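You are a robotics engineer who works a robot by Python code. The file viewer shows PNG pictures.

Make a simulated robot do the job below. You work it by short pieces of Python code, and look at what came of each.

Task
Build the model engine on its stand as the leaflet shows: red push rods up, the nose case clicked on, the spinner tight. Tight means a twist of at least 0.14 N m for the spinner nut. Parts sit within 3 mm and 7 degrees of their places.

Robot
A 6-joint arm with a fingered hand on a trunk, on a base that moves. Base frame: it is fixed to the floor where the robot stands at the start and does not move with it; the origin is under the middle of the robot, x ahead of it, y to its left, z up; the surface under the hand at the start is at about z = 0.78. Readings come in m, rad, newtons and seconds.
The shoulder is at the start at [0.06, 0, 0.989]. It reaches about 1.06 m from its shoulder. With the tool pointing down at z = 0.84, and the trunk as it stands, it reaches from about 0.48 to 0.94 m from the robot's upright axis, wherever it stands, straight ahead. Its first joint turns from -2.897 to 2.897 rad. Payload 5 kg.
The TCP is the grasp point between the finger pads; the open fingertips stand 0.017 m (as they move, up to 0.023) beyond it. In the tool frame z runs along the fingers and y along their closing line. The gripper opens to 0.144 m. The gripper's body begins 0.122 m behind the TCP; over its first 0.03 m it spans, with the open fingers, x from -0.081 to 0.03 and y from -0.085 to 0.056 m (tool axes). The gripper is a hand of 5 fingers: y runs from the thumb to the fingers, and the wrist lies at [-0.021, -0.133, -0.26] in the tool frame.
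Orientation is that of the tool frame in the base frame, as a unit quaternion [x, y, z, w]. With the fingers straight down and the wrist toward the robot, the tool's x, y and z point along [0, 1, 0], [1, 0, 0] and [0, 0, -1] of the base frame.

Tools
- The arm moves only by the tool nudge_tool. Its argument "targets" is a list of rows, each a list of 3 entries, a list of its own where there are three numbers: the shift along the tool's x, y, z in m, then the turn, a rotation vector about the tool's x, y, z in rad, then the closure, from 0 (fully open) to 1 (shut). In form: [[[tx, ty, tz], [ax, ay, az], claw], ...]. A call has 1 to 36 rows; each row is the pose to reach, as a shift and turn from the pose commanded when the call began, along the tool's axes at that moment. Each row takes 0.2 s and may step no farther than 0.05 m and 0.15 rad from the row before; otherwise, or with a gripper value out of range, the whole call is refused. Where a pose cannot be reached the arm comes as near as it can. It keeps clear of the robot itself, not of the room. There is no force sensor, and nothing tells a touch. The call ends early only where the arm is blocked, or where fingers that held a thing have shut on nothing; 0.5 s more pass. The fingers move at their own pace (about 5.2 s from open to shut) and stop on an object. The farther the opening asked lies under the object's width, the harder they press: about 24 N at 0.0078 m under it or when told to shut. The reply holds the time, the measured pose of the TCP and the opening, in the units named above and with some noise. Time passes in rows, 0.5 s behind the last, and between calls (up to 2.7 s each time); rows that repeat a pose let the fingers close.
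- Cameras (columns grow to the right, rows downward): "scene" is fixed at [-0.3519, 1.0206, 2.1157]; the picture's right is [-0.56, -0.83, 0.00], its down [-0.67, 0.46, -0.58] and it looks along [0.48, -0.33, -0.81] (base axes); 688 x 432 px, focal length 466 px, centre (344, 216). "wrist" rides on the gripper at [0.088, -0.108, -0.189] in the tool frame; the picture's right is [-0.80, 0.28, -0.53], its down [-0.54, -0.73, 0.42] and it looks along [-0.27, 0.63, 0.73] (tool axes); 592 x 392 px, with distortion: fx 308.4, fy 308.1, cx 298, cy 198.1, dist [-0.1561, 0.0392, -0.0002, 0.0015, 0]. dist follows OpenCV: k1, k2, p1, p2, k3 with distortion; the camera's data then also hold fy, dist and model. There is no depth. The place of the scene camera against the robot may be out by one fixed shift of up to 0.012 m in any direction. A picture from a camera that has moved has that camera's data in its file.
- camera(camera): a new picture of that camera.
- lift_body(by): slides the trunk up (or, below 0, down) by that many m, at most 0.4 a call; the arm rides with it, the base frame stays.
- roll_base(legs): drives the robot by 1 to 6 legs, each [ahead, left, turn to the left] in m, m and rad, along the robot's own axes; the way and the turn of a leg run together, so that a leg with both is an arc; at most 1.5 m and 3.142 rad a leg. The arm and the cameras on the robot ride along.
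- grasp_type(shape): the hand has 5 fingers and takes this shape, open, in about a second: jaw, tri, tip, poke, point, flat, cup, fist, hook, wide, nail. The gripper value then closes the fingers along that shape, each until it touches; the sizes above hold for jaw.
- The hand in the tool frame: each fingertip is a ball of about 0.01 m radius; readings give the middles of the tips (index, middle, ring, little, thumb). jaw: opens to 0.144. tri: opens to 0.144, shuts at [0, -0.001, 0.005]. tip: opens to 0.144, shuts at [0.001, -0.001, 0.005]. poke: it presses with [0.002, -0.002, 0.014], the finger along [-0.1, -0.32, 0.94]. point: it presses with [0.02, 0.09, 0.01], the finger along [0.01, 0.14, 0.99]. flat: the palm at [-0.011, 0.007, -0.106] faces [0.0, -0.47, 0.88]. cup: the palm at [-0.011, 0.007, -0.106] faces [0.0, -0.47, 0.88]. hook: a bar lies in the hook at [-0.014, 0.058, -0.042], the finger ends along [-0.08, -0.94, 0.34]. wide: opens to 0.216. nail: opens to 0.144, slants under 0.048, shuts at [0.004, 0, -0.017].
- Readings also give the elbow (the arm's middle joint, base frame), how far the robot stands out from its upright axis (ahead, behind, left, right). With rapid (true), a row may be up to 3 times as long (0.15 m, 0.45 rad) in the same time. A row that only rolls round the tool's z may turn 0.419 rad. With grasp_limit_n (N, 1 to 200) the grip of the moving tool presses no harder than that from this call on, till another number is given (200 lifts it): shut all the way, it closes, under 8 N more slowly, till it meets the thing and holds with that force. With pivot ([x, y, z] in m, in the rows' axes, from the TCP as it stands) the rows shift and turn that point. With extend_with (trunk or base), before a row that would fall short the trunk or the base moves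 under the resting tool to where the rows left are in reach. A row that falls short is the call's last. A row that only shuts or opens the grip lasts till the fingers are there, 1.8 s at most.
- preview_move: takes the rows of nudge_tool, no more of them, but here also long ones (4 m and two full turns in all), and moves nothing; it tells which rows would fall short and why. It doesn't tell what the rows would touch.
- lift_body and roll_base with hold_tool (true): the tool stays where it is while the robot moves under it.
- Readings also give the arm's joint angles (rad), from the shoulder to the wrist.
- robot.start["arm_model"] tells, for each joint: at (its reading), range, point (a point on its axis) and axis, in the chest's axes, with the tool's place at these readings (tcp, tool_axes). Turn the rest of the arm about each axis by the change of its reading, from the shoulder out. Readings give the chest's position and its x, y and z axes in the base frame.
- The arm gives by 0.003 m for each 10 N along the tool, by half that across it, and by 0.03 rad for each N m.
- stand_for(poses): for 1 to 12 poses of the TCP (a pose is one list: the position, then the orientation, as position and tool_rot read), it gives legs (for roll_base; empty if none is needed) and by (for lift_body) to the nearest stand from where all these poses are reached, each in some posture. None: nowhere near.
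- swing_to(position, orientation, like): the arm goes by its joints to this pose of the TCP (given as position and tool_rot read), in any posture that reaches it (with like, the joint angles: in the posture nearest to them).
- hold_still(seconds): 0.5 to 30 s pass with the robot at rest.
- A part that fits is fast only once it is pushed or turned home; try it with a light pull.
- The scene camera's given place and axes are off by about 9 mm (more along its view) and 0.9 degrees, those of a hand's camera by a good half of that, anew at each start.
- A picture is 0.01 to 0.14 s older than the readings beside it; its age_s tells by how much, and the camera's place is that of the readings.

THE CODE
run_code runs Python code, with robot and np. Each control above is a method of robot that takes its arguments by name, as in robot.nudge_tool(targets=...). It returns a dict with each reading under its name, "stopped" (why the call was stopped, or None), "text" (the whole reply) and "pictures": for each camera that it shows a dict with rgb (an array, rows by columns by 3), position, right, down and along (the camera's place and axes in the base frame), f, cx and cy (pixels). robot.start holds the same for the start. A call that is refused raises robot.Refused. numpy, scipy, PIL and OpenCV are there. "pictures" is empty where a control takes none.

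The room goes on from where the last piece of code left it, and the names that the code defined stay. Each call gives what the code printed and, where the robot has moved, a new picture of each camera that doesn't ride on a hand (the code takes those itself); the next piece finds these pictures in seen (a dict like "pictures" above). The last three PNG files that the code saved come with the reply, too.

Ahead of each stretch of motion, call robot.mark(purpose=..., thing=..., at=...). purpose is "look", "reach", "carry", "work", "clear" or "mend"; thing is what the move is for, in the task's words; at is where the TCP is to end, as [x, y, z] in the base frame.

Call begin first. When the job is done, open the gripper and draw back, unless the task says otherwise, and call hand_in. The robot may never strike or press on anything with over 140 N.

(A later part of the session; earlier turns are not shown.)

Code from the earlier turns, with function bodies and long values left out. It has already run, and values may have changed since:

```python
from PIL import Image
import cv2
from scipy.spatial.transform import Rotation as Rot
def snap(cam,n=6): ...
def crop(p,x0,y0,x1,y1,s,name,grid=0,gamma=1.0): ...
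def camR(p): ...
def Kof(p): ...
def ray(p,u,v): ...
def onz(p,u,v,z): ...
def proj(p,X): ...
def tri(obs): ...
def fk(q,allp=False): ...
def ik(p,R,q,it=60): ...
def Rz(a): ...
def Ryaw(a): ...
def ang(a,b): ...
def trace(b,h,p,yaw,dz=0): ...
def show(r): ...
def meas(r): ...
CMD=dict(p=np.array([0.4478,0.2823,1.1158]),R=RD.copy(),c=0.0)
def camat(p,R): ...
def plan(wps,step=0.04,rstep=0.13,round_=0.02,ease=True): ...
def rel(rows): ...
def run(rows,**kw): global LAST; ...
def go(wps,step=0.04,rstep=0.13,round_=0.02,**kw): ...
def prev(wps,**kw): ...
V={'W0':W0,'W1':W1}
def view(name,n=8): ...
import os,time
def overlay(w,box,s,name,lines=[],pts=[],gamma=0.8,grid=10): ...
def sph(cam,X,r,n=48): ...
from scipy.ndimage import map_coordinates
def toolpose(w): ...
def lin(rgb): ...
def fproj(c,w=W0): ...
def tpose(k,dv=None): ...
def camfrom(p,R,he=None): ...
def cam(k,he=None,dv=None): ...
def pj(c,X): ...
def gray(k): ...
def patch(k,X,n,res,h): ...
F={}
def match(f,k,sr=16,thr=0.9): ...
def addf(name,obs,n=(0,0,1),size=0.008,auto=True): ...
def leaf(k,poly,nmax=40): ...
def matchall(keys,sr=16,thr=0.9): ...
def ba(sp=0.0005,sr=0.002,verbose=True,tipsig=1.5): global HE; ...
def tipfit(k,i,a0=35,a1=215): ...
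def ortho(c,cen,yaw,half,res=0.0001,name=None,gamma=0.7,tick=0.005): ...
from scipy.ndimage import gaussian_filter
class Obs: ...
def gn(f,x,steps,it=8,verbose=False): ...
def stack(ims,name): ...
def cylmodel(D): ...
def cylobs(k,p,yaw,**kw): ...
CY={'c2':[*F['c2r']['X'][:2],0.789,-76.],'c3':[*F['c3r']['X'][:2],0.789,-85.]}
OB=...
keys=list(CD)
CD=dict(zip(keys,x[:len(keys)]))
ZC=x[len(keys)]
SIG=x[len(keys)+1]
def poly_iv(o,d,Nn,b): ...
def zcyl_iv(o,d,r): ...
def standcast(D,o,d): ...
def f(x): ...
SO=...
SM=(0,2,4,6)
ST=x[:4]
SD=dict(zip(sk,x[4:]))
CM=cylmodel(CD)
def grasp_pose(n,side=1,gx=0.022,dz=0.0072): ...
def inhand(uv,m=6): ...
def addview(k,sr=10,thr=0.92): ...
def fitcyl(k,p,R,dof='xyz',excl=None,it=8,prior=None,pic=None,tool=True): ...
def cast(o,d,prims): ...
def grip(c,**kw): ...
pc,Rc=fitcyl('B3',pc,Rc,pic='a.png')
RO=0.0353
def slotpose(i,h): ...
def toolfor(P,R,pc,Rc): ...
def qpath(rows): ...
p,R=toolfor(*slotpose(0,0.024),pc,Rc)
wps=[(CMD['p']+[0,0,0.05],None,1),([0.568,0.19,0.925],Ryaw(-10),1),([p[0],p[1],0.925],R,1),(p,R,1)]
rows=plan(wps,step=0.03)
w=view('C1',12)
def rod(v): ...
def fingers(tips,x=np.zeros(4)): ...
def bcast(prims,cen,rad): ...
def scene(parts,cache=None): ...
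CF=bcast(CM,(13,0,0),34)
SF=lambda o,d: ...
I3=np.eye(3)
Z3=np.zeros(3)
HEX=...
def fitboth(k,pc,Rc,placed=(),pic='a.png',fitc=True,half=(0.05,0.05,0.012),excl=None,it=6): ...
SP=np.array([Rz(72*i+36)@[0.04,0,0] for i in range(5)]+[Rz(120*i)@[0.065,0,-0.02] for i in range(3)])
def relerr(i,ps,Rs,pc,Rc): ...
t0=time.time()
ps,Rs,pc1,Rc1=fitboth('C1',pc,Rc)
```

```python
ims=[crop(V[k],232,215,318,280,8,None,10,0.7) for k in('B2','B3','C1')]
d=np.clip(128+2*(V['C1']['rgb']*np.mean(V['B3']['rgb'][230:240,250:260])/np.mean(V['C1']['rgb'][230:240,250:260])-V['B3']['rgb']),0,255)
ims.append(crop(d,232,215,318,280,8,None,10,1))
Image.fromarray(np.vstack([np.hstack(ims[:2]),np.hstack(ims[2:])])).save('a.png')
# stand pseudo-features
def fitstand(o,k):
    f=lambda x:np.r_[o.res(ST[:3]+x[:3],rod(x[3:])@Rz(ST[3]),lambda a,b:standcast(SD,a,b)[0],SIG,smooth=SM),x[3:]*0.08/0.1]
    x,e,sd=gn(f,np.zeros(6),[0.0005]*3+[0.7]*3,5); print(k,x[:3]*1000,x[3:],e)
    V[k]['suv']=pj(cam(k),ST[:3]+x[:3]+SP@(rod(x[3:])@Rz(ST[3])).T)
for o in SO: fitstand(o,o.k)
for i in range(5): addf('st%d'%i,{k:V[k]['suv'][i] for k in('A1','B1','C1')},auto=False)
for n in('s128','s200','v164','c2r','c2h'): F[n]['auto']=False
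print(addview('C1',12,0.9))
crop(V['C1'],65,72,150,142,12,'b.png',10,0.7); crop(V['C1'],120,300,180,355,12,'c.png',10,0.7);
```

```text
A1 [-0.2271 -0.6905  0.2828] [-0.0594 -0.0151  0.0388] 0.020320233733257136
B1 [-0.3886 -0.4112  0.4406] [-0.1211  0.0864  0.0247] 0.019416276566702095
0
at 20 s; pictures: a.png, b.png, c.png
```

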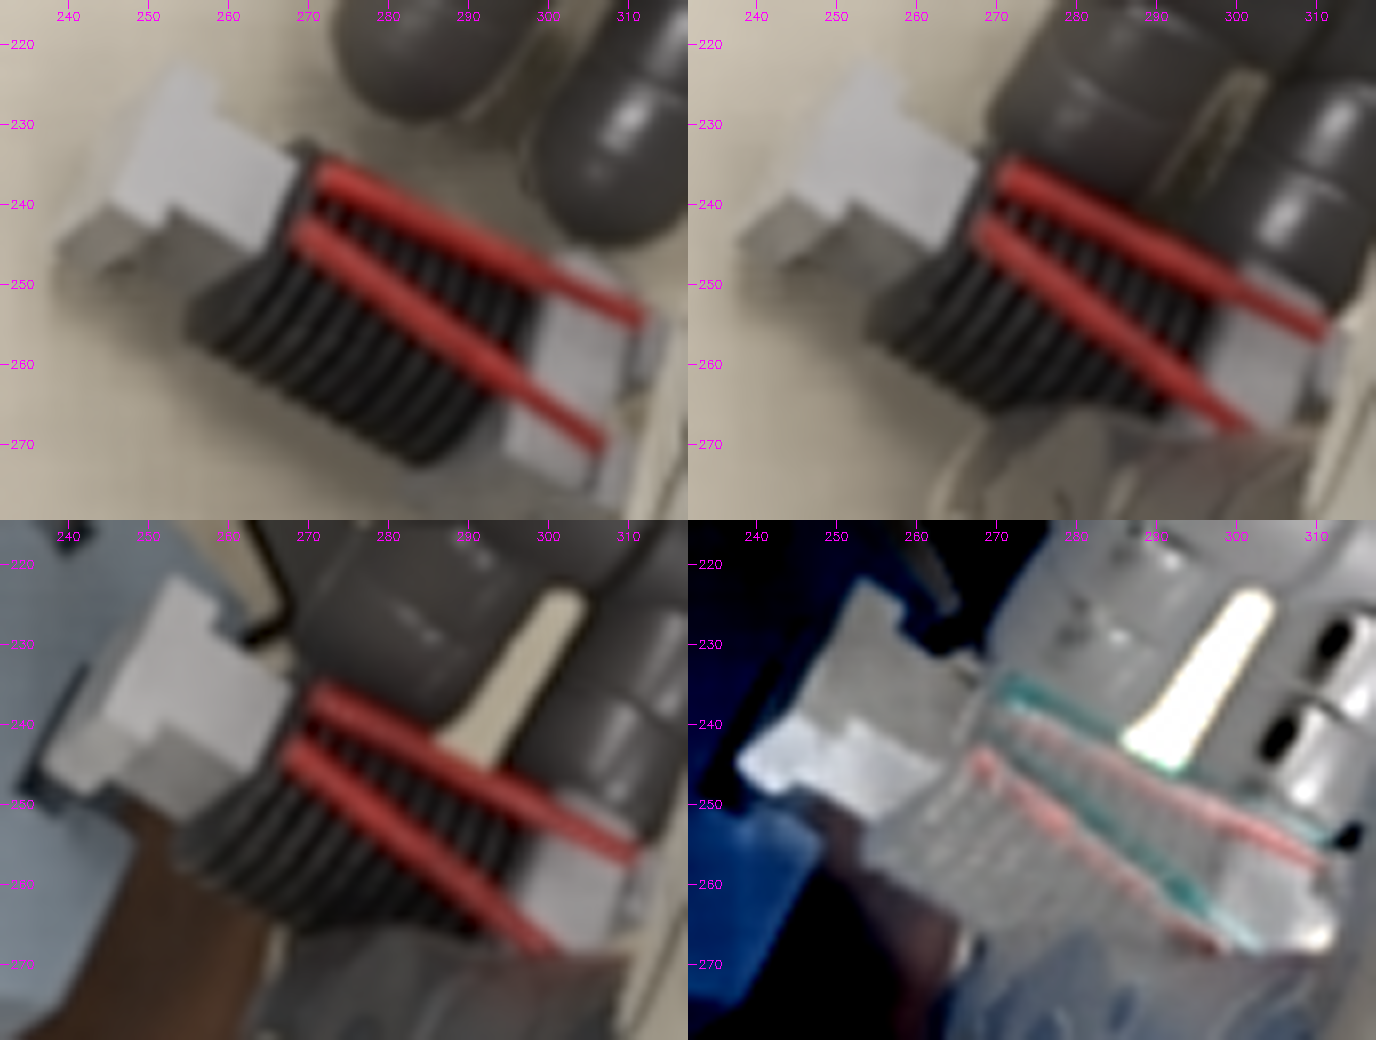

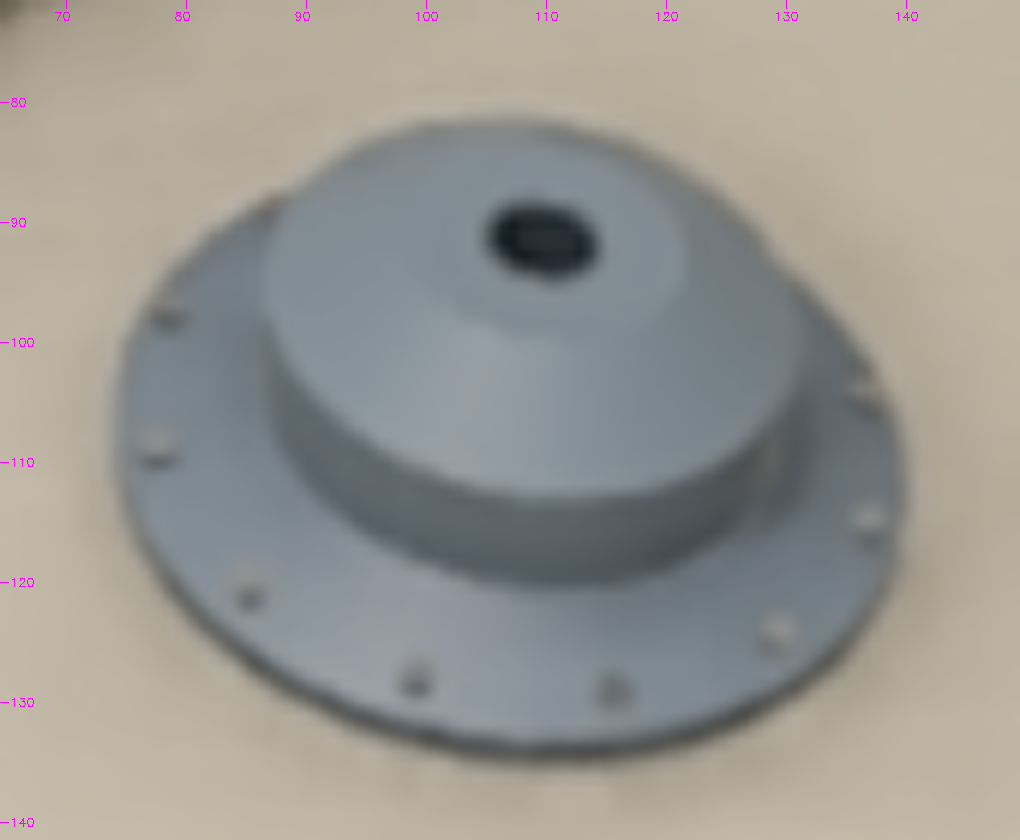

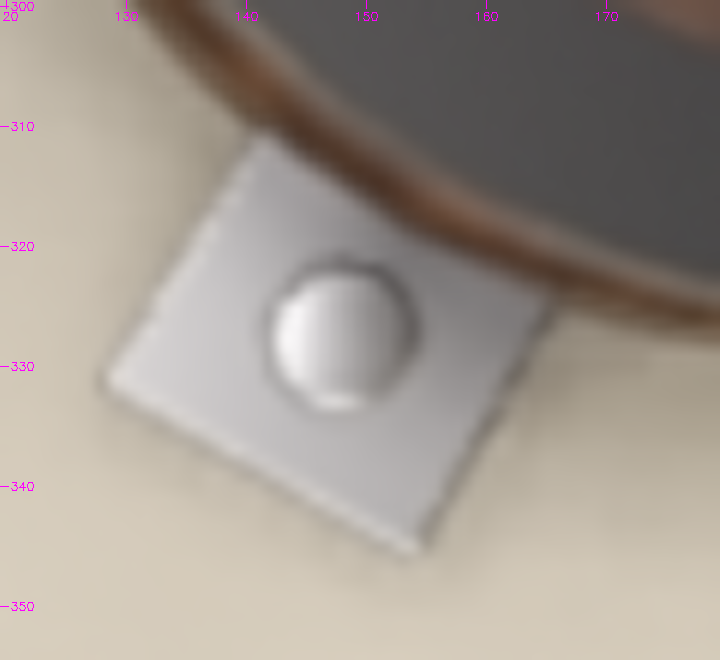

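```python
addf('nosehole',dict(C1=(109.3,91.2),A1=(272.2,172.3)),auto=False); F['screw']['obs']['C1']=np.array([147.8,327.0])
ba(tipsig=2)
def updST():
    global ST
    P=np.array([F['st%d'%i]['X'] for i in range(5)]); c=P.mean(0); R,_=Rot.align_vectors(P-c,SP[:5]); e=R.as_euler('xyz',degrees=True)
    ST=np.r_[c,e[2]%360]; print('ST',ST,'tilt',e[:2],'scale',np.linalg.norm(P-c,axis=1).mean()/0.04)
updST()
def _cast(o,d,prims):
    n=len(d); best=np.full(n,1e9,np.float32); lab=np.zeros(n,np.int16); inv=1/d
    for pr in prims:
        if pr[0]=='box':
            t1=(np.float32(pr[1])-o)*inv; t2=(np.float32(pr[2])-o)*inv; lo=np.minimum(t1,t2); hi=np.maximum(t1,t2)
            tn=np.maximum(np.maximum(lo[:,0],lo[:,1]),lo[:,2]); tf=np.minimum(np.minimum(hi[:,0],hi[:,1]),hi[:,2])
            m=np.nonzero((tn<tf)&(tn<best))[0]; best[m]=tn[m]; lab[m]=np.array(pr[3])[lo[m].argmax(1)]
        else:
            a=np.float32(pr[2])-np.float32(pr[1]); Ln_=np.linalg.norm(a); a/=Ln_; oo=o-np.float32(pr[1])
            da=d@a; oa=oo@a; op=oo-oa*a; A=1-da*da; B=d@op; cr=d@np.cross(a,op); D=A*pr[3]**2-cr*cr
            m=np.nonzero(D>0)[0]; sq=np.sqrt(D[m]); t1=(-B[m]-sq)/A[m]; t2=(-B[m]+sq)/A[m]
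            c1=-oa/da[m]; c2=(Ln_-oa)/da[m]; cn=np.minimum(c1,c2); cf=np.maximum(c1,c2); tn=np.maximum(t1,cn)
            ok=(tn<np.minimum(t2,cf))&(tn<best[m]); mm=m[ok]; best[mm]=tn[ok]
            side=pr[4](cr[mm]/np.sqrt(A[mm])/pr[3],oa+tn[ok]*da[mm]) if callable(pr[4]) else pr[4]
            lab[mm]=np.where(t1[ok]>cn[ok],side,pr[5])
    return lab,best
def cylmodel(D):
    P=[('box',(D['x0'],-D['tw'],D['zb']),(D['x1'],D['tw'],D['zt']),(1,2,3)),('box',(D['x1']-0.1,-D['nw'],D['zb']),(0.1,D['nw'],D['zt']),(1,14,3)),
       ('cyl',(0,0,0),(D['xb']+0.1,0,0),D['rb'],lambda s,x:16+np.clip((s+1)*2,0,3.9).astype(int),5),('box',(D['xb'],-D['hw'],-D['hz']),(D['xh'],D['hw'],D['hz']),(6,7,8))]
    for s in(1,-1):
        y=sorted([s*D['ry0'],s*D['ry1']])
        P+=[('box',(D['xr0'],y[0],-D['rz']),(D['xr1'],y[1],D['rz']),(9,10,11)),('cyl',(D['xa'],s*D['ya'],D['za']),(D['xe'],s*D['yb'],D['zb2']),D['rr'],(lambda q,x,s=s:24+s+(q>0)),12)]
    return P
def res2(s,p,R,model,sig=0.65,full=False,smooth=(0,)):
    if not hasattr(s,'Y'):
        x0,y0,x1,y1=s.box; g=V[s.k]['rgb'][y0:y1,x0:x1]; Yp=g@np.float32([0.299,0.587,0.114]); s.Yi=lin(Yp); s.Y=s.Yi[s.m]
        s.C=np.stack([g[...,0]-Yp,g[...,2]-Yp],-1)[s.m]/255*0.6; s.w=1/np.sqrt(gaussian_filter(s.Yi,1.0)[s.m]+0.03)
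    lab=s.labels(p,R,model); h,w=s.m.shape; cols=[]; colc=[]; reg=[]
    for l in np.nonzero(np.bincount(lab.ravel()))[0]:
        a=cv2.resize((lab==l).astype(np.float32),(2*w,2*h),interpolation=cv2.INTER_AREA)
        a=cv2.resize(cv2.GaussianBlur(a,(0,0),2*sig),(w,h),interpolation=cv2.INTER_AREA); b=cv2.GaussianBlur(a,(0,0),0.9)[s.m]; a=a[s.m]
        cols.append(a[:,None]); colc.append(b[:,None]); reg.append(1e-4)
        if l in smooth: cols.append(a[:,None]*s.B); colc.append(b[:,None]*s.B); reg+=[0.3]*s.B.shape[1]
        else: cols+=[(a*s.xx)[:,None],(a*s.yy)[:,None]]; colc+=[(b*s.xx)[:,None],(b*s.yy)[:,None]]; reg+=[3,3]
    A=np.hstack(cols)*s.w[:,None]; y=s.Y*s.w; x=np.linalg.solve(A.T@A+np.diag(reg),A.T@y); r=A@x-y
    if full:
        im=np.zeros_like(s.Yi); im[s.m]=(A@x)/s.w; return im
    A=np.hstack(colc); rc=A@np.linalg.solve(A.T@A+np.diag(reg),A.T@s.C)-s.C
    r=np.r_[r,rc.ravel()]; return r/(1+(r/0.03)**2)**0.25
def pic2(s,p,R,model,sc=6,**kw):
    im=s.res(p,R,model,full=True,**kw); f=lambda a:cv2.resize(np.clip(a,0,1)**(1/2.6)*255,None,fx=sc,fy=sc,interpolation=cv2.INTER_CUBIC); g3=lambda a:np.dstack([a]*3)
    df=np.where(s.m,0.5+3*(np.sqrt(s.Yi+0.02)-np.sqrt(np.maximum(im+0.02,0))),0)
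    return np.clip(np.hstack([f(s.img),f(g3(im)),cv2.resize(g3(df)*255,None,fx=sc,fy=sc,interpolation=cv2.INTER_NEAREST)]),0,255).astype(np.uint8)
Obs.res=res2; Obs.pic=pic2
CM=cylmodel(CD); CF=bcast(CM,(13,0,0),34)
OB2=[o for o in OB if o[0] in('c2','c3')]+[OB[4],OB[5]]+[('c2',cylobs('B2',CY['c2'][:3],CY['c2'][3],excl=[[(250,290),(268,278),(303,278),(312,250),(330,220),(400,220),(400,350),(255,335)],[(270,215),(275,230),(285,233),(298,240),(306,247),(320,245),(320,210)]],pad=1)),('c3',cylobs('B2',CY['c3'][:3],CY['c3'][3],pad=1))]
names=['c2','c3','c1']
def f(x):
    D=dict(zip(keys,x[:len(keys)])); M=cylmodel(D); z=x[len(keys)]; sig=x[len(keys)+1]; P=x[len(keys)+2:].reshape(-1,3)
    return np.concatenate([o.res(np.r_[P[names.index(n),:2],z],Rz(P[names.index(n),2]),M,sig) for n,o in OB2])
x0=np.r_[[CD[k] for k in keys],ZC,SIG,np.concatenate([[CY[n][0],CY[n][1],CY[n][3]] for n in names])]
x0[len(keys):],e,sd=gn(lambda y:f(np.r_[x0[:len(keys)],y]),x0[len(keys):],np.r_[0.0005,0.1,[0.0005,0.0005,1.5]*3],it=5)
x,e,sd=gn(f,x0,np.r_[[0.4]*len(keys),0.0004,0.1,[0.0004,0.0004,1.2]*3],it=5); print(e)
CD=dict(zip(keys,x[:len(keys)])); print({k:(round(float(v),2),round(float(s),2)) for k,v,s in zip(keys,x,sd)},x[len(keys):])
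ZC=x[len(keys)]; SIG=x[len(keys)+1]
for n,P in zip(names,x[len(keys)+2:].reshape(-1,3)): CY[n]=[P[0],P[1],ZC,P[2]]
CM=cylmodel(CD); CF=bcast(CM,(13,0,0),34); stack([o.pic(np.array(CY[n][:3]),Rz(CY[n][3]),CM,5,sig=SIG) for n,o in OB2[-4:]],'a.png')
```

```text
HE mm [-6.0746 -0.6954 -2.5938] deg [ 0.4421 -0.0763  0.3585] sd [0.6262 0.7493 1.3439 1.7174 1.5691 2.7088]
A1 66 med err 0.05 dv [0.25 0.08 0.26] [-0.079 -0.094 -0.04 ]
B1 59 med err 0.04 dv [ 0.09 -0.6  -0.54] [-0.031  0.019  0.005]
B2 40 med err 0.04 dv [0.21 0.57 0.08] [0.106 0.048 0.078]
C1 7 med err 0.02 dv [-0.16  0.19  0.15] [ 0.032 -0.051 -0.018]
W0 55 med err 0.05 dv [-0.24 -0.16 -0.01] [-0.046  0.085 -0.1  ]
W1 58 med err 0.04 dv [-0.15 -0.07  0.06] [-0.017  0.041  0.031]
ST [  0.6395   0.0587   0.8443 199.98  ] tilt [ 0.1546 -0.231 ] scale 1.0030110127379785
0.012657009594423724
{'x0': (-14.31, 0.05), 'x1': (-9.36, 0.04), 'tw': (8.01, 0.04), 'nw': (5.06, 0.02), 'zt': (8.1, 0.08), 'zb': (-8.66, 0.38), 'rb': (11.03, 0.03), 'xb': (27.67, 0.04), 'xh': (36.17, 0.06), 'hw': (10.99, 0.04), 'hz': (10.87, 0.07), 'xr0': (37.32, 0.1), 'xr1': (41.36, 0.09), 'ry0': (3.6, 0.06), 'ry1': (10.26, 0.06), 'rz': (10.42, 0.08), 'rr': (1.32, 0.02), 'ya': (3.02, 0.03), 'za': (11.94, 0.11), 'yb': (6.98, 0.03), 'zb2': (12.66, 0.1), 'xa': (1.48, 0.08), 'xe': (36.1, 0.13)} [   0.7907    0.646     0.5586    0.2567  -77.1437    0.4527    0.2519  -86.0436    0.675     0.5836 -138.3268]
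at 20 s; pictures: a.png
```

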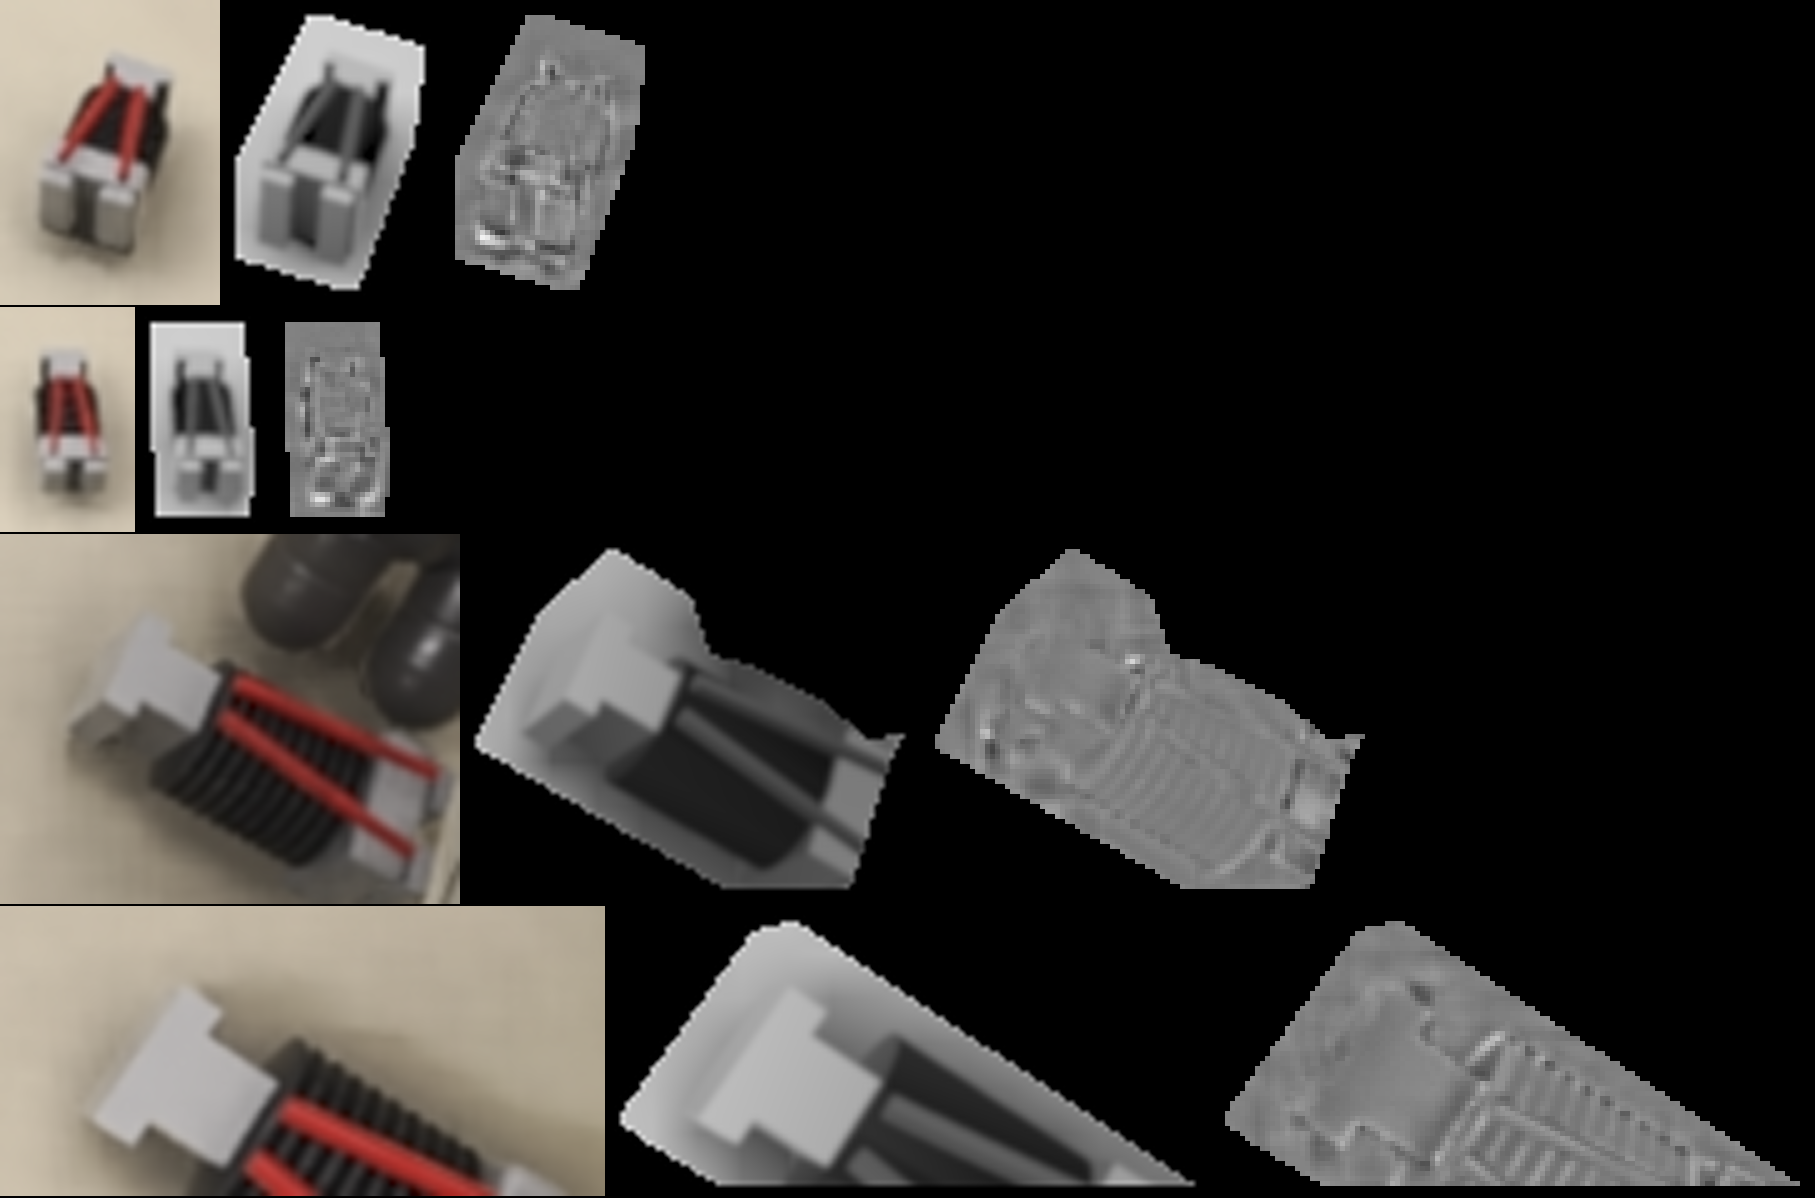

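```python
c=cam('B2'); xs=np.arange(-3,32,0.1); R=Rz(CY['c3'][3]); prof=[]
for a in(25,35,45,55):
    uv=pj(c,np.array(CY['c3'][:3])+np.c_[xs,0*xs+11*np.sin(np.radians(a+15)),0*xs+11*np.cos(np.radians(a+15))]/1000@R.T); prof.append(map_coordinates(V['B2']['rgb'][...,1],[uv[:,1],uv[:,0]],order=3))
R=Rz(CY['c2'][3])
for a in(-55,-70,-85):
    uv=pj(c,np.array(CY['c2'][:3])+np.c_[xs,0*xs+11*np.sin(np.radians(a)),0*xs+11*np.cos(np.radians(a))]/1000@R.T); prof.append(map_coordinates(V['B2']['rgb'][...,1],[uv[:,1],uv[:,0]],order=3))
from scipy.signal import find_peaks
for p_ in prof: print(np.round(xs[find_peaks(p_,prominence=1.5)[0]],1))
```

```text
[ 4.3  7.   9.7 12.5 15.2 18.6 23.  26.9]
[ 4.4  7.   9.8 12.6 15.4 18.3 20.9 23.7 30.4]
[ 4.5  7.1  9.9 12.6 15.4 18.2 21.  23.8 31.1]
[ 2.1  4.8  7.6 10.2 12.9 15.6 18.4 21.2 23.8]
[ 1.1  4.2  7.1  9.8 12.6 15.2 18.  20.7 23.5 31.1]
[ 4.2  7.   9.8 12.5 15.1 18.1 20.7 23.6]
[ 4.4  7.1  9.8 12.7 15.4 18.2 20.9 23.7]
at 20 s; pictures: none, as the robot has not moved
```

```python
CD.update(f0=1.5,fp=2.77,ft=1.2,rc=8.5,rzb=-8,zb=-8.0); keys=list(CD)
def cylmodel(D):
    P=[('box',(D['x0'],-D['tw'],D['zb']),(D['x1'],D['tw'],D['zt']),(1,2,3)),('box',(D['x1']-0.1,-D['nw'],D['zb']),(0.1,D['nw'],D['zt']),(1,14,3)),
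       ('cyl',(0,0,0),(D['xb']+0.1,0,0),D['rc'],4,5),('box',(D['xb'],-D['hw'],-D['hz']),(D['xh'],D['hw'],D['hz']),(6,7,8))]
    for i in range(9):
        x=D['f0']+i*D['fp']; P.append(('cyl',(x-D['ft']/2,0,0),(x+D['ft']/2,0,0),D['rb'],lambda s,x:16+np.clip((s+1)*2,0,3.9).astype(int),5 if i==0 else 13))
    for s in(1,-1):
        y=sorted([s*D['ry0'],s*D['ry1']])
        P+=[('box',(D['xr0'],y[0],D['rzb']),(D['xr1'],y[1],D['rz']),(9,10,11)),('cyl',(D['xa'],s*D['ya'],D['za']),(D['xe'],s*D['yb'],D['zb2']),D['rr'],(lambda q,x,s=s:24+s+(q>0)),12)]
    x=D['f0']+9*D['fp']; P.append(('cyl',(x-D['ft']/2,0,0),(x+D['ft']/2,0,0),D['rb'],15,13))
    return P
def f(x):
    D=dict(zip(keys,x[:len(keys)])); M=cylmodel(D); z=x[len(keys)]; sig=x[len(keys)+1]; P=x[len(keys)+2:].reshape(-1,3)
    return np.concatenate([o.res(np.r_[P[names.index(n),:2],z],Rz(P[names.index(n),2]),M,sig) for n,o in OB2]+[[(D['zb']+8)*0.3]])
x0=np.r_[[CD[k] for k in keys],ZC,SIG,np.concatenate([[CY[n][0],CY[n][1],CY[n][3]] for n in names])]
t0=time.time()
x,e,sd=gn(f,x0,np.r_[[0.05 if k=='fp' else 0.4 for k in keys],0.0004,0.1,[0.0004,0.0004,1.2]*3],it=4); print(e,time.time()-t0)
CD=dict(zip(keys,x[:len(keys)])); print({k:(round(float(v),2),round(float(s),2)) for k,v,s in zip(keys,x,sd)},x[len(keys):])
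ZC=x[len(keys)]; SIG=x[len(keys)+1]
for n,P in zip(names,x[len(keys)+2:].reshape(-1,3)): CY[n]=[P[0],P[1],ZC,P[2]]
CM=cylmodel(CD); CF=bcast(CM,(13,0,0),34); stack([o.pic(np.array(CY[n][:3]),Rz(CY[n][3]),CM,4,sig=SIG) for n,o in OB2[-4:]],'a.png')
```

```text
0.01205584700671456 48.7502875328064
{'x0': (-14.27, 0.04), 'x1': (-9.3, 0.04), 'tw': (8.0, 0.03), 'nw': (5.06, 0.02), 'zt': (8.16, 0.08), 'zb': (-8.08, 0.15), 'rb': (11.21, 0.02), 'xb': (27.83, 0.04), 'xh': (36.27, 0.06), 'hw': (10.99, 0.04), 'hz': (10.85, 0.07), 'xr0': (37.37, 0.08), 'xr1': (41.49, 0.09), 'ry0': (3.62, 0.06), 'ry1': (10.29, 0.06), 'rz': (10.34, 0.1), 'rr': (1.32, 0.01), 'ya': (2.97, 0.03), 'za': (11.87, 0.09), 'yb': (6.97, 0.02), 'zb2': (12.5, 0.09), 'xa': (1.56, 0.08), 'xe': (35.99, 0.11), 'f0': (1.34, 0.04), 'fp': (2.76, 0.01), 'ft': (1.05, 0.05), 'rc': (9.05, 0.09), 'rzb': (-7.71, 0.29)} [   0.7908    0.6213    0.5585    0.2568  -77.0357    0.4527    0.252   -86.0246    0.6751    0.5836 -138.4422]
at 20 s; pictures: a.png
```

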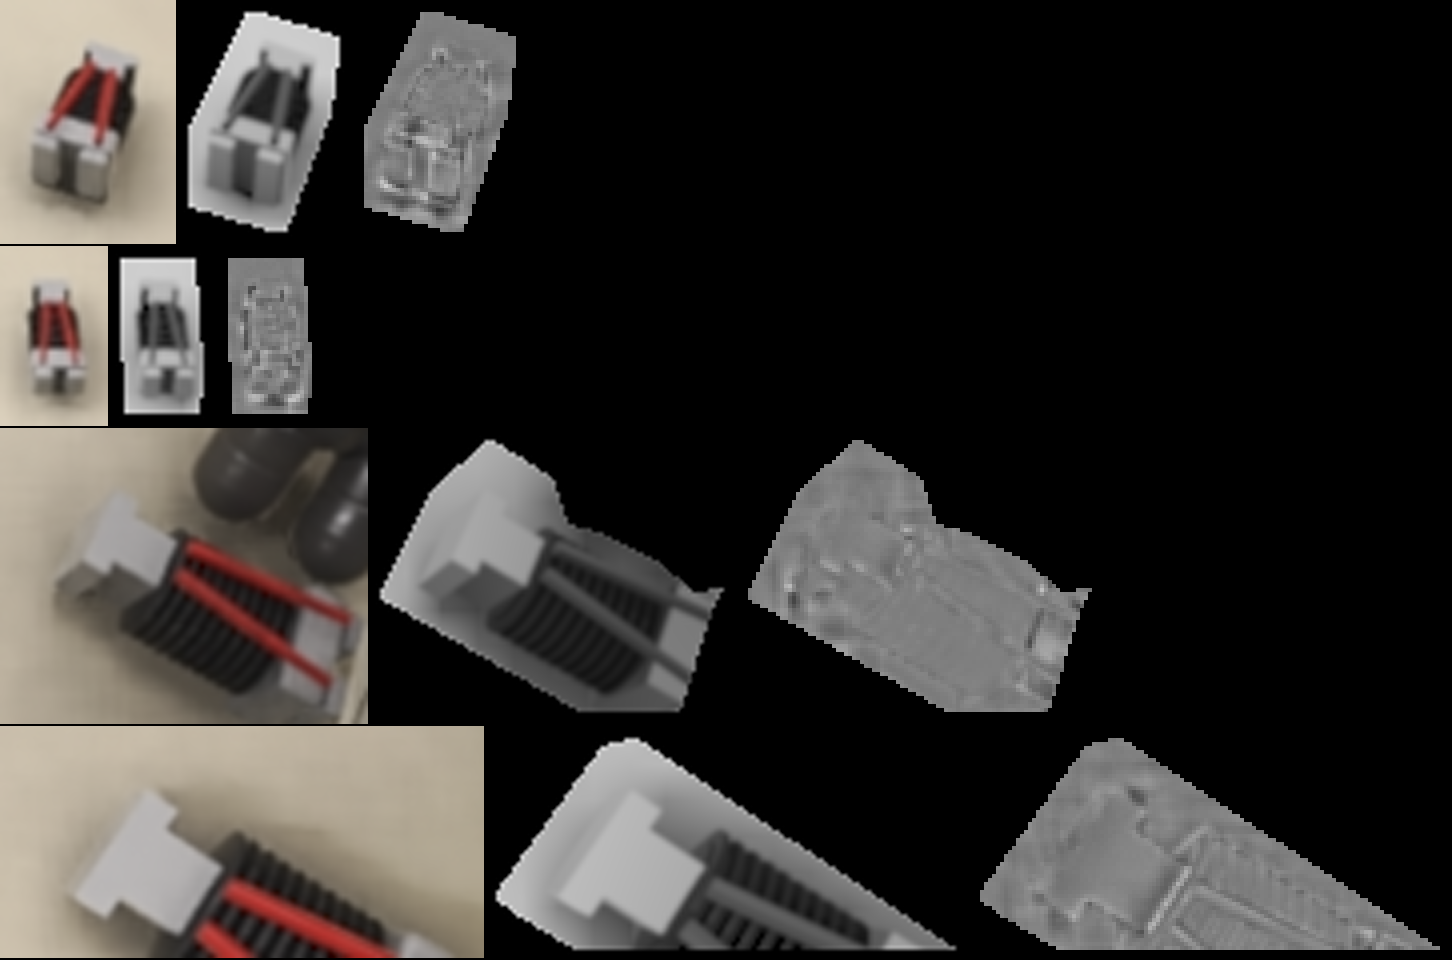

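```python
tp,tR=tpose('B2'); pc0=tR.T@(np.array(CY['c2'][:3])-tp); Rc0=tR.T@Rz(CY['c2'][3]); print(pc0*1000,Rc0[:,0],Rc0[:,2])
fitcyl('B2',pc0,Rc0,excl=[[(250,290),(268,278),(303,278),(312,250),(330,220),(400,220),(400,350),(255,335)]])
pc,Rc=fitcyl('B3',pc0,rod([0,0,2])@Rc0,pic='b.png')
ps,Rs,pc1,Rc1=fitboth('C1',pc,Rc); relerr(0,ps,Rs,pc1,Rc1); relerr(0,ps,Rs,pc,Rc); print(pc1*1000,Rc1[:,0],Rc1[:,2])
```

```text
[21.3308  1.2111  7.1826] [-1.      0.0081  0.0009] [-0.0009 -0.0012 -1.    ]
cyl in tool mm [21.0279  1.1063  7.2265] axis [-0.9996 -0.0066 -0.0279] up [ 0.0279  0.0015 -0.9996] e 0.0104 sd [0.08 0.12 0.19] [0.23 0.23 0.15]
cyl in tool mm [21.8182  0.4402  6.7996] axis [-0.9989 -0.0424 -0.022 ] up [ 0.0214  0.0143 -0.9997] e 0.0104 sd [0.09 0.14 0.2 ] [0.32 0.25 0.16]
stand shift [ 0.1215 -0.5116 -0.9824] [ 0.1827 -0.0579 -0.0008] e 0.0099 sd [0.0135 0.024  0.0396]
cyl shift [-0.2165  0.3393  0.0912] [-3.0323 -0.7048  0.249 ] e 0.0112 sd [0.0759 0.1248 0.2121] [0.2819 0.2231 0.1616]
foot bottom vs slot mouth (radial, lateral, up) mm [-0.35  0.19  7.5 ] roll,pitch,yaw [ 3.48 -0.24 -0.13]
foot bottom vs slot mouth (radial, lateral, up) mm [-0.63 -0.66  7.69] roll,pitch,yaw [0.42 0.32 0.2 ]
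[21.6017  0.7795  6.8909] [-0.9983 -0.0482 -0.0319] [ 0.0338 -0.0384 -0.9987]
at 20 s; pictures: b.png, a.png
```

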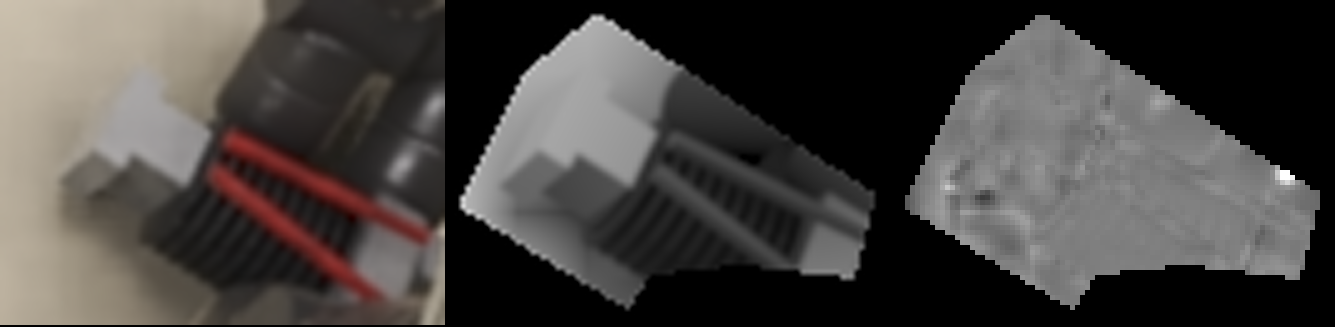

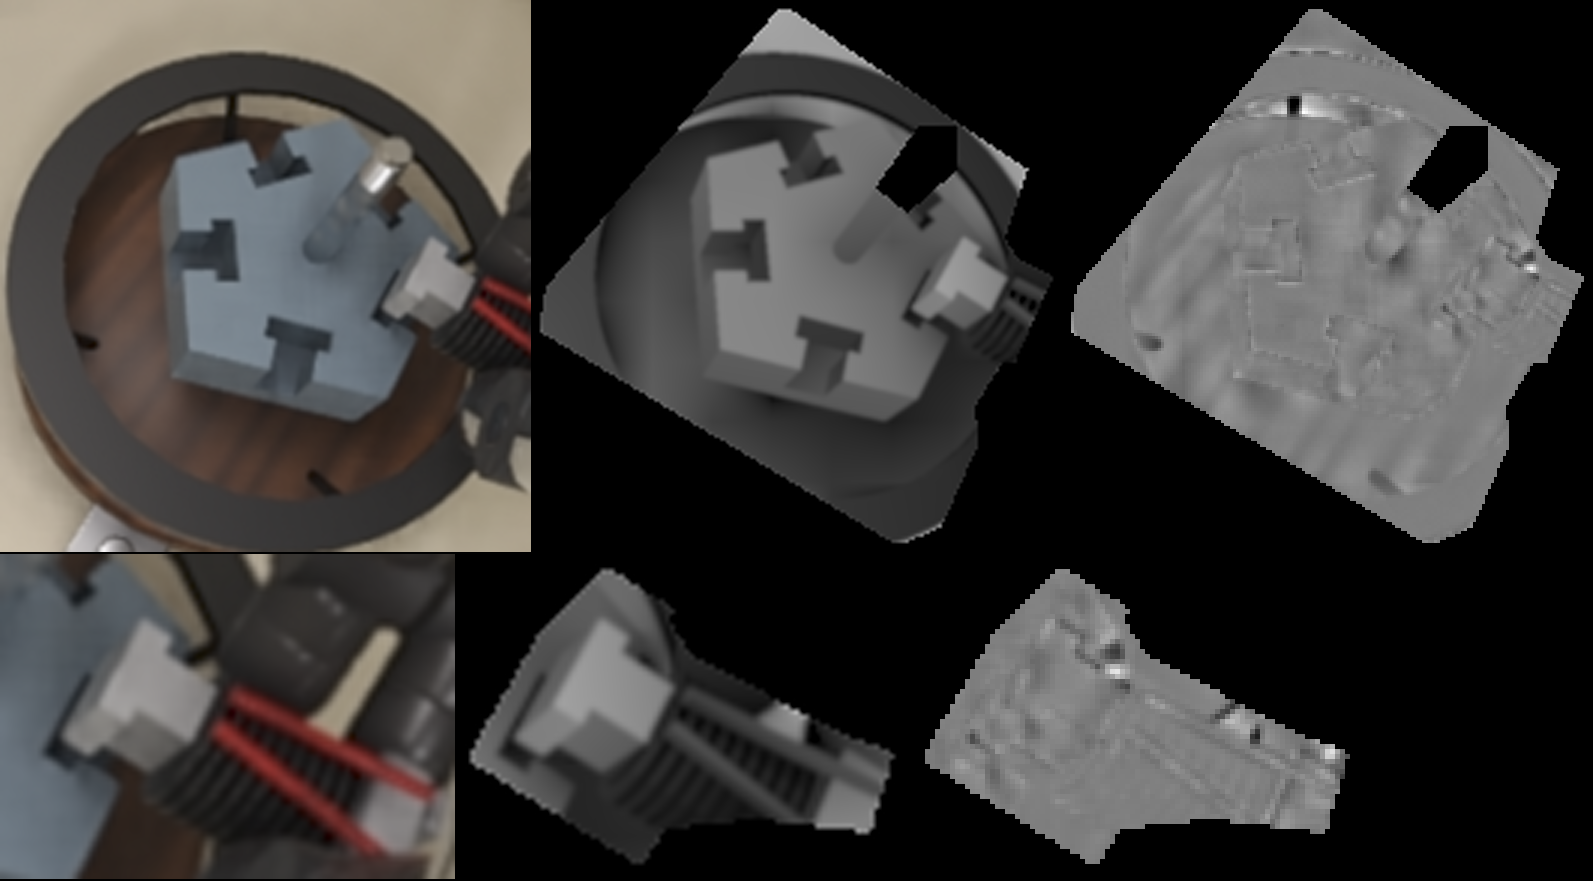

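```python
def cast(o,d,prims):
    lab,best=_cast(o,d,[p for p in prims if p[0] in('box','cyl')])
    for p in prims:
        if p[0]=='sph':
            oc=np.float32(p[1])-o; b=d@oc; D=p[2]**2-(np.cross(d,oc)**2).sum(1); t=b-np.sqrt(np.maximum(D,0)); m=(D>0)&(t<best); best[m]=t[m]; lab[m]=p[3]
        elif p[0]=='poly':
            s=np.nonzero((np.cross(d,np.float32(p[4])-o)**2).sum(1)<p[5]**2)[0]
            tn,tf,fi=poly_iv(o,d[s],np.float32(p[1]),np.float32(p[2])); m=(tn<tf)&(tn<best[s]); best[s[m]]=tn[m]; lab[s[m]]=np.array(p[3])[fi[m]]
    return lab,best
_cm=cylmodel
def cylmodel(D):
    P=_cm(D)[2:]; zc=D['zb']+D['ch']; kx=D['cx']/D['ch']; ky=D['cy']/D['ch']; kn=D['cn']/D['ch']
    P.append(('poly',[(-1,0,0),(1,0,0),(0,1,0),(0,-1,0),(0,0,1),(0,0,-1),(-1,0,-kx),(1,0,-kx),(0,1,-ky),(0,-1,-ky)],[-D['x0'],D['x1'],D['tw'],D['tw'],D['zt'],-D['zb'],-D['x0']-kx*zc,D['x1']-kx*zc,D['tw']-ky*zc,D['tw']-ky*zc],(1,1,2,2,3,3,1,1,2,2),(-12,0,0),13))
    P.append(('poly',[(-1,0,0),(1,0,0),(0,1,0),(0,-1,0),(0,0,1),(0,0,-1),(0,1,-kn),(0,-1,-kn)],[-D['x1']+2,0.1,D['nw'],D['nw'],D['zt'],-D['zb'],D['nw']-kn*zc,D['nw']-kn*zc],(1,1,14,14,3,3,14,14),(-5,0,0),13))
    return P
CD.update(ch=2.5,cx=0.3,cy=0.5,cn=0.3); keys=list(CD); nk=len(keys)
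tc=camfrom(Z3,I3)
oB3=cylobs('B3',pc,Rc,excl=[HEX],camf=lambda:tc,bgs=14,pad=1); oC1=cylobs('C1',pc,Rc,excl=[HEX,[(258,215),(258,229),(268,234),(275,215)]],camf=lambda:tc,bgs=14,pad=1)
cB={};cC={}; FG=bcast(fingers(V['B3']['r']['fingertips']),(0,25,-5),45)
def Rtab(a,pit): return Rz(a)@rod([0,-pit,0])
def parts_(x):
    D=dict(zip(keys,x[:nk])); M=cylmodel(D); y=x[-6:]; fn=bcast(M,(13,0,0),34); c=(x[:nk].tobytes(),pc+y[:3],rod(y[3:])@Rc,fn)
    return M,[(0,Z3,I3,FG),c],[(0,ps,Rs,SF),c,(0,Z3,I3,FG)]
def f(x):
    M,pb,pcc=parts_(x); z,pit=x[nk:nk+2]; P=x[nk+2:-6].reshape(-1,3); D=dict(zip(keys,x[:nk]))
    return np.concatenate([o.res(np.r_[P[names.index(n),:2],z],Rtab(P[names.index(n),2],pit),M,SIG) for n,o in OB2]+[oB3.res(Z3,I3,scene(pb,cB),SIG),oC1.res(Z3,I3,scene(pcc,cC),SIG,smooth=SM),[(D['ch']-2.5)*0.05]])
D=dict(CD); D.update(zt=8.16+0.6,zb=-8.08+0.6,za=12.2,zb2=12.2,hz=10.5)
x0=np.r_[[D[k] for k in keys],ZC-0.0003,1.4,np.concatenate([[CY[n][0],CY[n][1],CY[n][3]] for n in names]),np.zeros(6)]
t0=time.time()
x,e,sd=gn(f,x0,np.r_[[0.05 if k=='fp' else 0.4 for k in keys],0.0004,1,[0.0004,0.0004,1.2]*3,[0.0004]*3,[1.2]*3],it=3,verbose=True); print(e,time.time()-t0)
print({k:(round(float(v),2),round(float(s),2)) for k,v,s in zip(keys,x,sd)},x[nk:],sd[nk:]); XF=x
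M,pb,pcc=parts_(x); stack([oB3.pic(Z3,I3,scene(pb),5,sig=SIG),oC1.pic(Z3,I3,scene(pcc),5,sig=SIG,smooth=SM)],'a.png')
```

```text
0 9.128423363970967
0.011995254152784313 47.505805015563965
{'x0': (-14.26, 0.04), 'x1': (-9.26, 0.04), 'tw': (7.98, 0.03), 'nw': (5.06, 0.03), 'zt': (8.68, 0.07), 'zb': (-7.08, 0.21), 'rb': (11.23, 0.02), 'xb': (27.86, 0.04), 'xh': (36.32, 0.06), 'hw': (10.99, 0.04), 'hz': (10.51, 0.06), 'xr0': (37.47, 0.08), 'xr1': (41.47, 0.1), 'ry0': (3.6, 0.06), 'ry1': (10.29, 0.07), 'rz': (10.29, 0.11), 'rr': (1.31, 0.01), 'ya': (2.96, 0.03), 'za': (12.2, 0.08), 'yb': (6.97, 0.02), 'zb2': (12.21, 0.08), 'xa': (1.59, 0.08), 'xe': (36.0, 0.1), 'f0': (1.32, 0.04), 'fp': (2.76, 0.01), 'ft': (1.04, 0.05), 'rc': (9.04, 0.09), 'rzb': (-7.58, 0.3), 'ch': (2.13, 0.3), 'cx': (0.09, 0.02), 'cy': (0.28, 0.12), 'cn': (-0.0, 0.01)} [   0.7905    1.2479    0.5585    0.2568  -77.0434    0.4527    0.252   -86.0228    0.6751    0.5836 -138.4116    0.0001   -0.0001   -0.0001   -0.223
   -0.1106   -0.0771] [0.0001 0.0797 0.     0.     0.0696 0.     0.     0.0524 0.     0.     0.0734 0.0001 0.0001 0.0002 0.2905 0.1946 0.1364]
at 20 s; pictures: a.png
```

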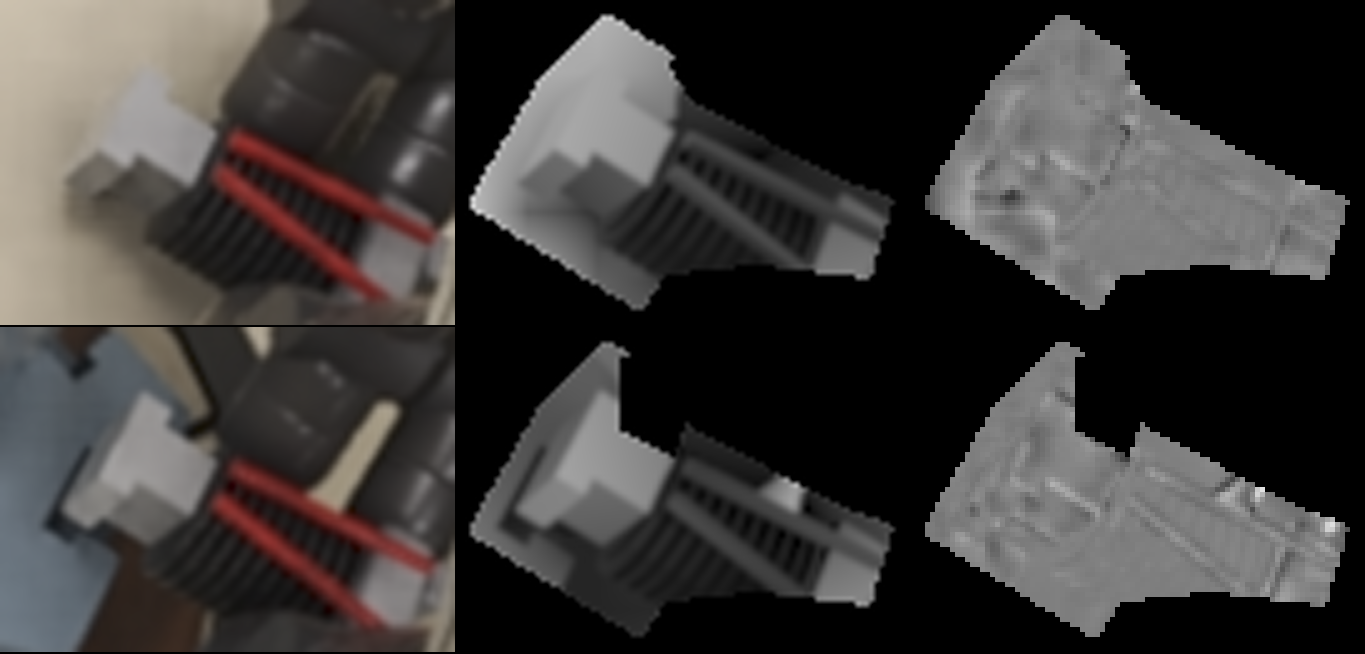

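```python
cylmodel=_cm
for k in('ch','cx','cy','cn'): CD.pop(k)
CD=dict(zip(list(CD),XF[:len(CD)])); keys=list(CD); nk=len(keys)
def gn(f,x,steps,it=8,verbose=False):
    x=np.array(x,float); steps=np.array(steps,float); n=len(x); r=f(x); B=np.eye(n)
    for k in range(it):
        J=np.array([(f(x+B[:,i]*steps*0.5)-f(x-B[:,i]*steps*0.5)) for i in range(n)]).T@np.linalg.inv(B)
        H=J.T@J; ev,U=np.linalg.eigh(H); ref=np.median(np.diag(H)); B=U*np.clip(np.sqrt(ref/np.maximum(ev,1e-12)),0.5,8)
        d=-np.linalg.solve(H+1e-4*ref*np.eye(n),J.T@r); best=None
        for a in(2,1.3,0.8,0.3):
            r2=f(x+a*d*steps)
            if best is None or r2@r2<best[0]: best=(r2@r2,a,r2)
        dec=1-best[0]/(r@r)
        if dec>0: x=x+best[1]*d*steps; r=best[2]
        if verbose: print(k,r@r)
        if dec<1e-3 and k>0: break
    return x,np.sqrt(np.mean(r**2)),np.sqrt(np.diag(np.linalg.inv(H+1e-9*np.eye(n)))*np.mean(r**2))*steps*4
def parts_(x):
    D=dict(zip(keys,x[:nk])); M=cylmodel(D); fn=bcast(M,(13,0,0),34); c=[(x[:nk].tobytes(),pc+y[:3],rod(y[3:])@Rc,fn) for y in(x[-12:-6],x[-6:])]
    return M,[(0,Z3,I3,FG),c[0]],[(0,ps,Rs,SF),c[1],(0,Z3,I3,FG)]
memo={}
def mem(key,fn):
    if key not in memo:
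        if len(memo)>3000: memo.clear()
        memo[key]=fn()
    return memo[key]
def f(x):
    M,pb,pcc=parts_(x); z,pit=x[nk:nk+2]; P=x[nk+2:-12].reshape(-1,3); kb=x[:nk].tobytes()
    return np.concatenate([mem((j,kb,z,pit,P[names.index(n)].tobytes()),lambda:o.res(np.r_[P[names.index(n),:2],z],Rtab(P[names.index(n),2],pit),M,SIG)) for j,(n,o) in enumerate(OB2)]+[mem(('b',kb,x[-12:-6].tobytes()),lambda:oB3.res(Z3,I3,scene(pb,cB),SIG)),mem(('c',kb,x[-6:].tobytes()),lambda:oC1.res(Z3,I3,scene(pcc,cC),SIG,smooth=SM))])
x0=np.r_[XF[:nk],XF[nk+4:],XF[-6:]]
t0=time.time()
x,e,sd=gn(f,x0,np.r_[[0.05 if k=='fp' else 0.4 for k in keys],0.0004,1,[0.0004,0.0004,1.2]*3,([0.0004]*3+[1.2]*3)*2],it=4,verbose=True); print(e,time.time()-t0)
print({k:(round(float(v),2),round(float(s),2)) for k,v,s in zip(keys,x,sd)},x[nk:-12],x[-12:]*([1000]*3+[1]*3+[1000]*3+[1]*3),sd[nk:]); XF2=x
M,pb,pcc=parts_(x); stack([oB3.pic(Z3,I3,scene(pb),5,sig=SIG),oC1.pic(Z3,I3,scene(pcc),5,sig=SIG,smooth=SM)],'a.png')
```

```text
0 8.72607347682278
1 8.661075907972897
2 8.620710767024674
3 8.61047142414376
0.011650067854842157 80.38759088516235
{'x0': (-14.31, 0.03), 'x1': (-9.27, 0.03), 'tw': (7.92, 0.02), 'nw': (5.05, 0.02), 'zt': (8.17, 0.07), 'zb': (-7.63, 0.21), 'rb': (11.25, 0.02), 'xb': (27.88, 0.03), 'xh': (36.36, 0.05), 'hw': (10.98, 0.03), 'hz': (10.56, 0.06), 'xr0': (37.46, 0.07), 'xr1': (41.5, 0.1), 'ry0': (3.54, 0.06), 'ry1': (10.29, 0.06), 'rz': (10.0, 0.11), 'rr': (1.3, 0.01), 'ya': (2.99, 0.02), 'za': (11.96, 0.08), 'yb': (6.97, 0.02), 'zb2': (12.15, 0.09), 'xa': (1.68, 0.07), 'xe': (35.96, 0.12), 'f0': (1.27, 0.04), 'fp': (2.75, 0.01), 'ft': (0.94, 0.05), 'rc': (9.24, 0.09), 'rzb': (-7.28, 0.36)} [   0.7908    0.5985    0.5585    0.2567  -77.0641    0.4527    0.2519  -86.0182    0.6751    0.5835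 -138.4129] [ 0.1784 -0.3681 -0.61    0.1194 -0.1176 -0.1498 -0.2098  0.3552  0.3018 -2.1089 -0.3524 -0.0475] [0.0001 0.1064 0.     0.     0.0601 0.     0.     0.0405 0.     0.     0.063  0.0002 0.0003 0.0004 0.4079 0.3536 0.2074 0.0001 0.0002 0.0004 0.3893 0.268
 0.1731]
at 20 s; pictures: a.png
```

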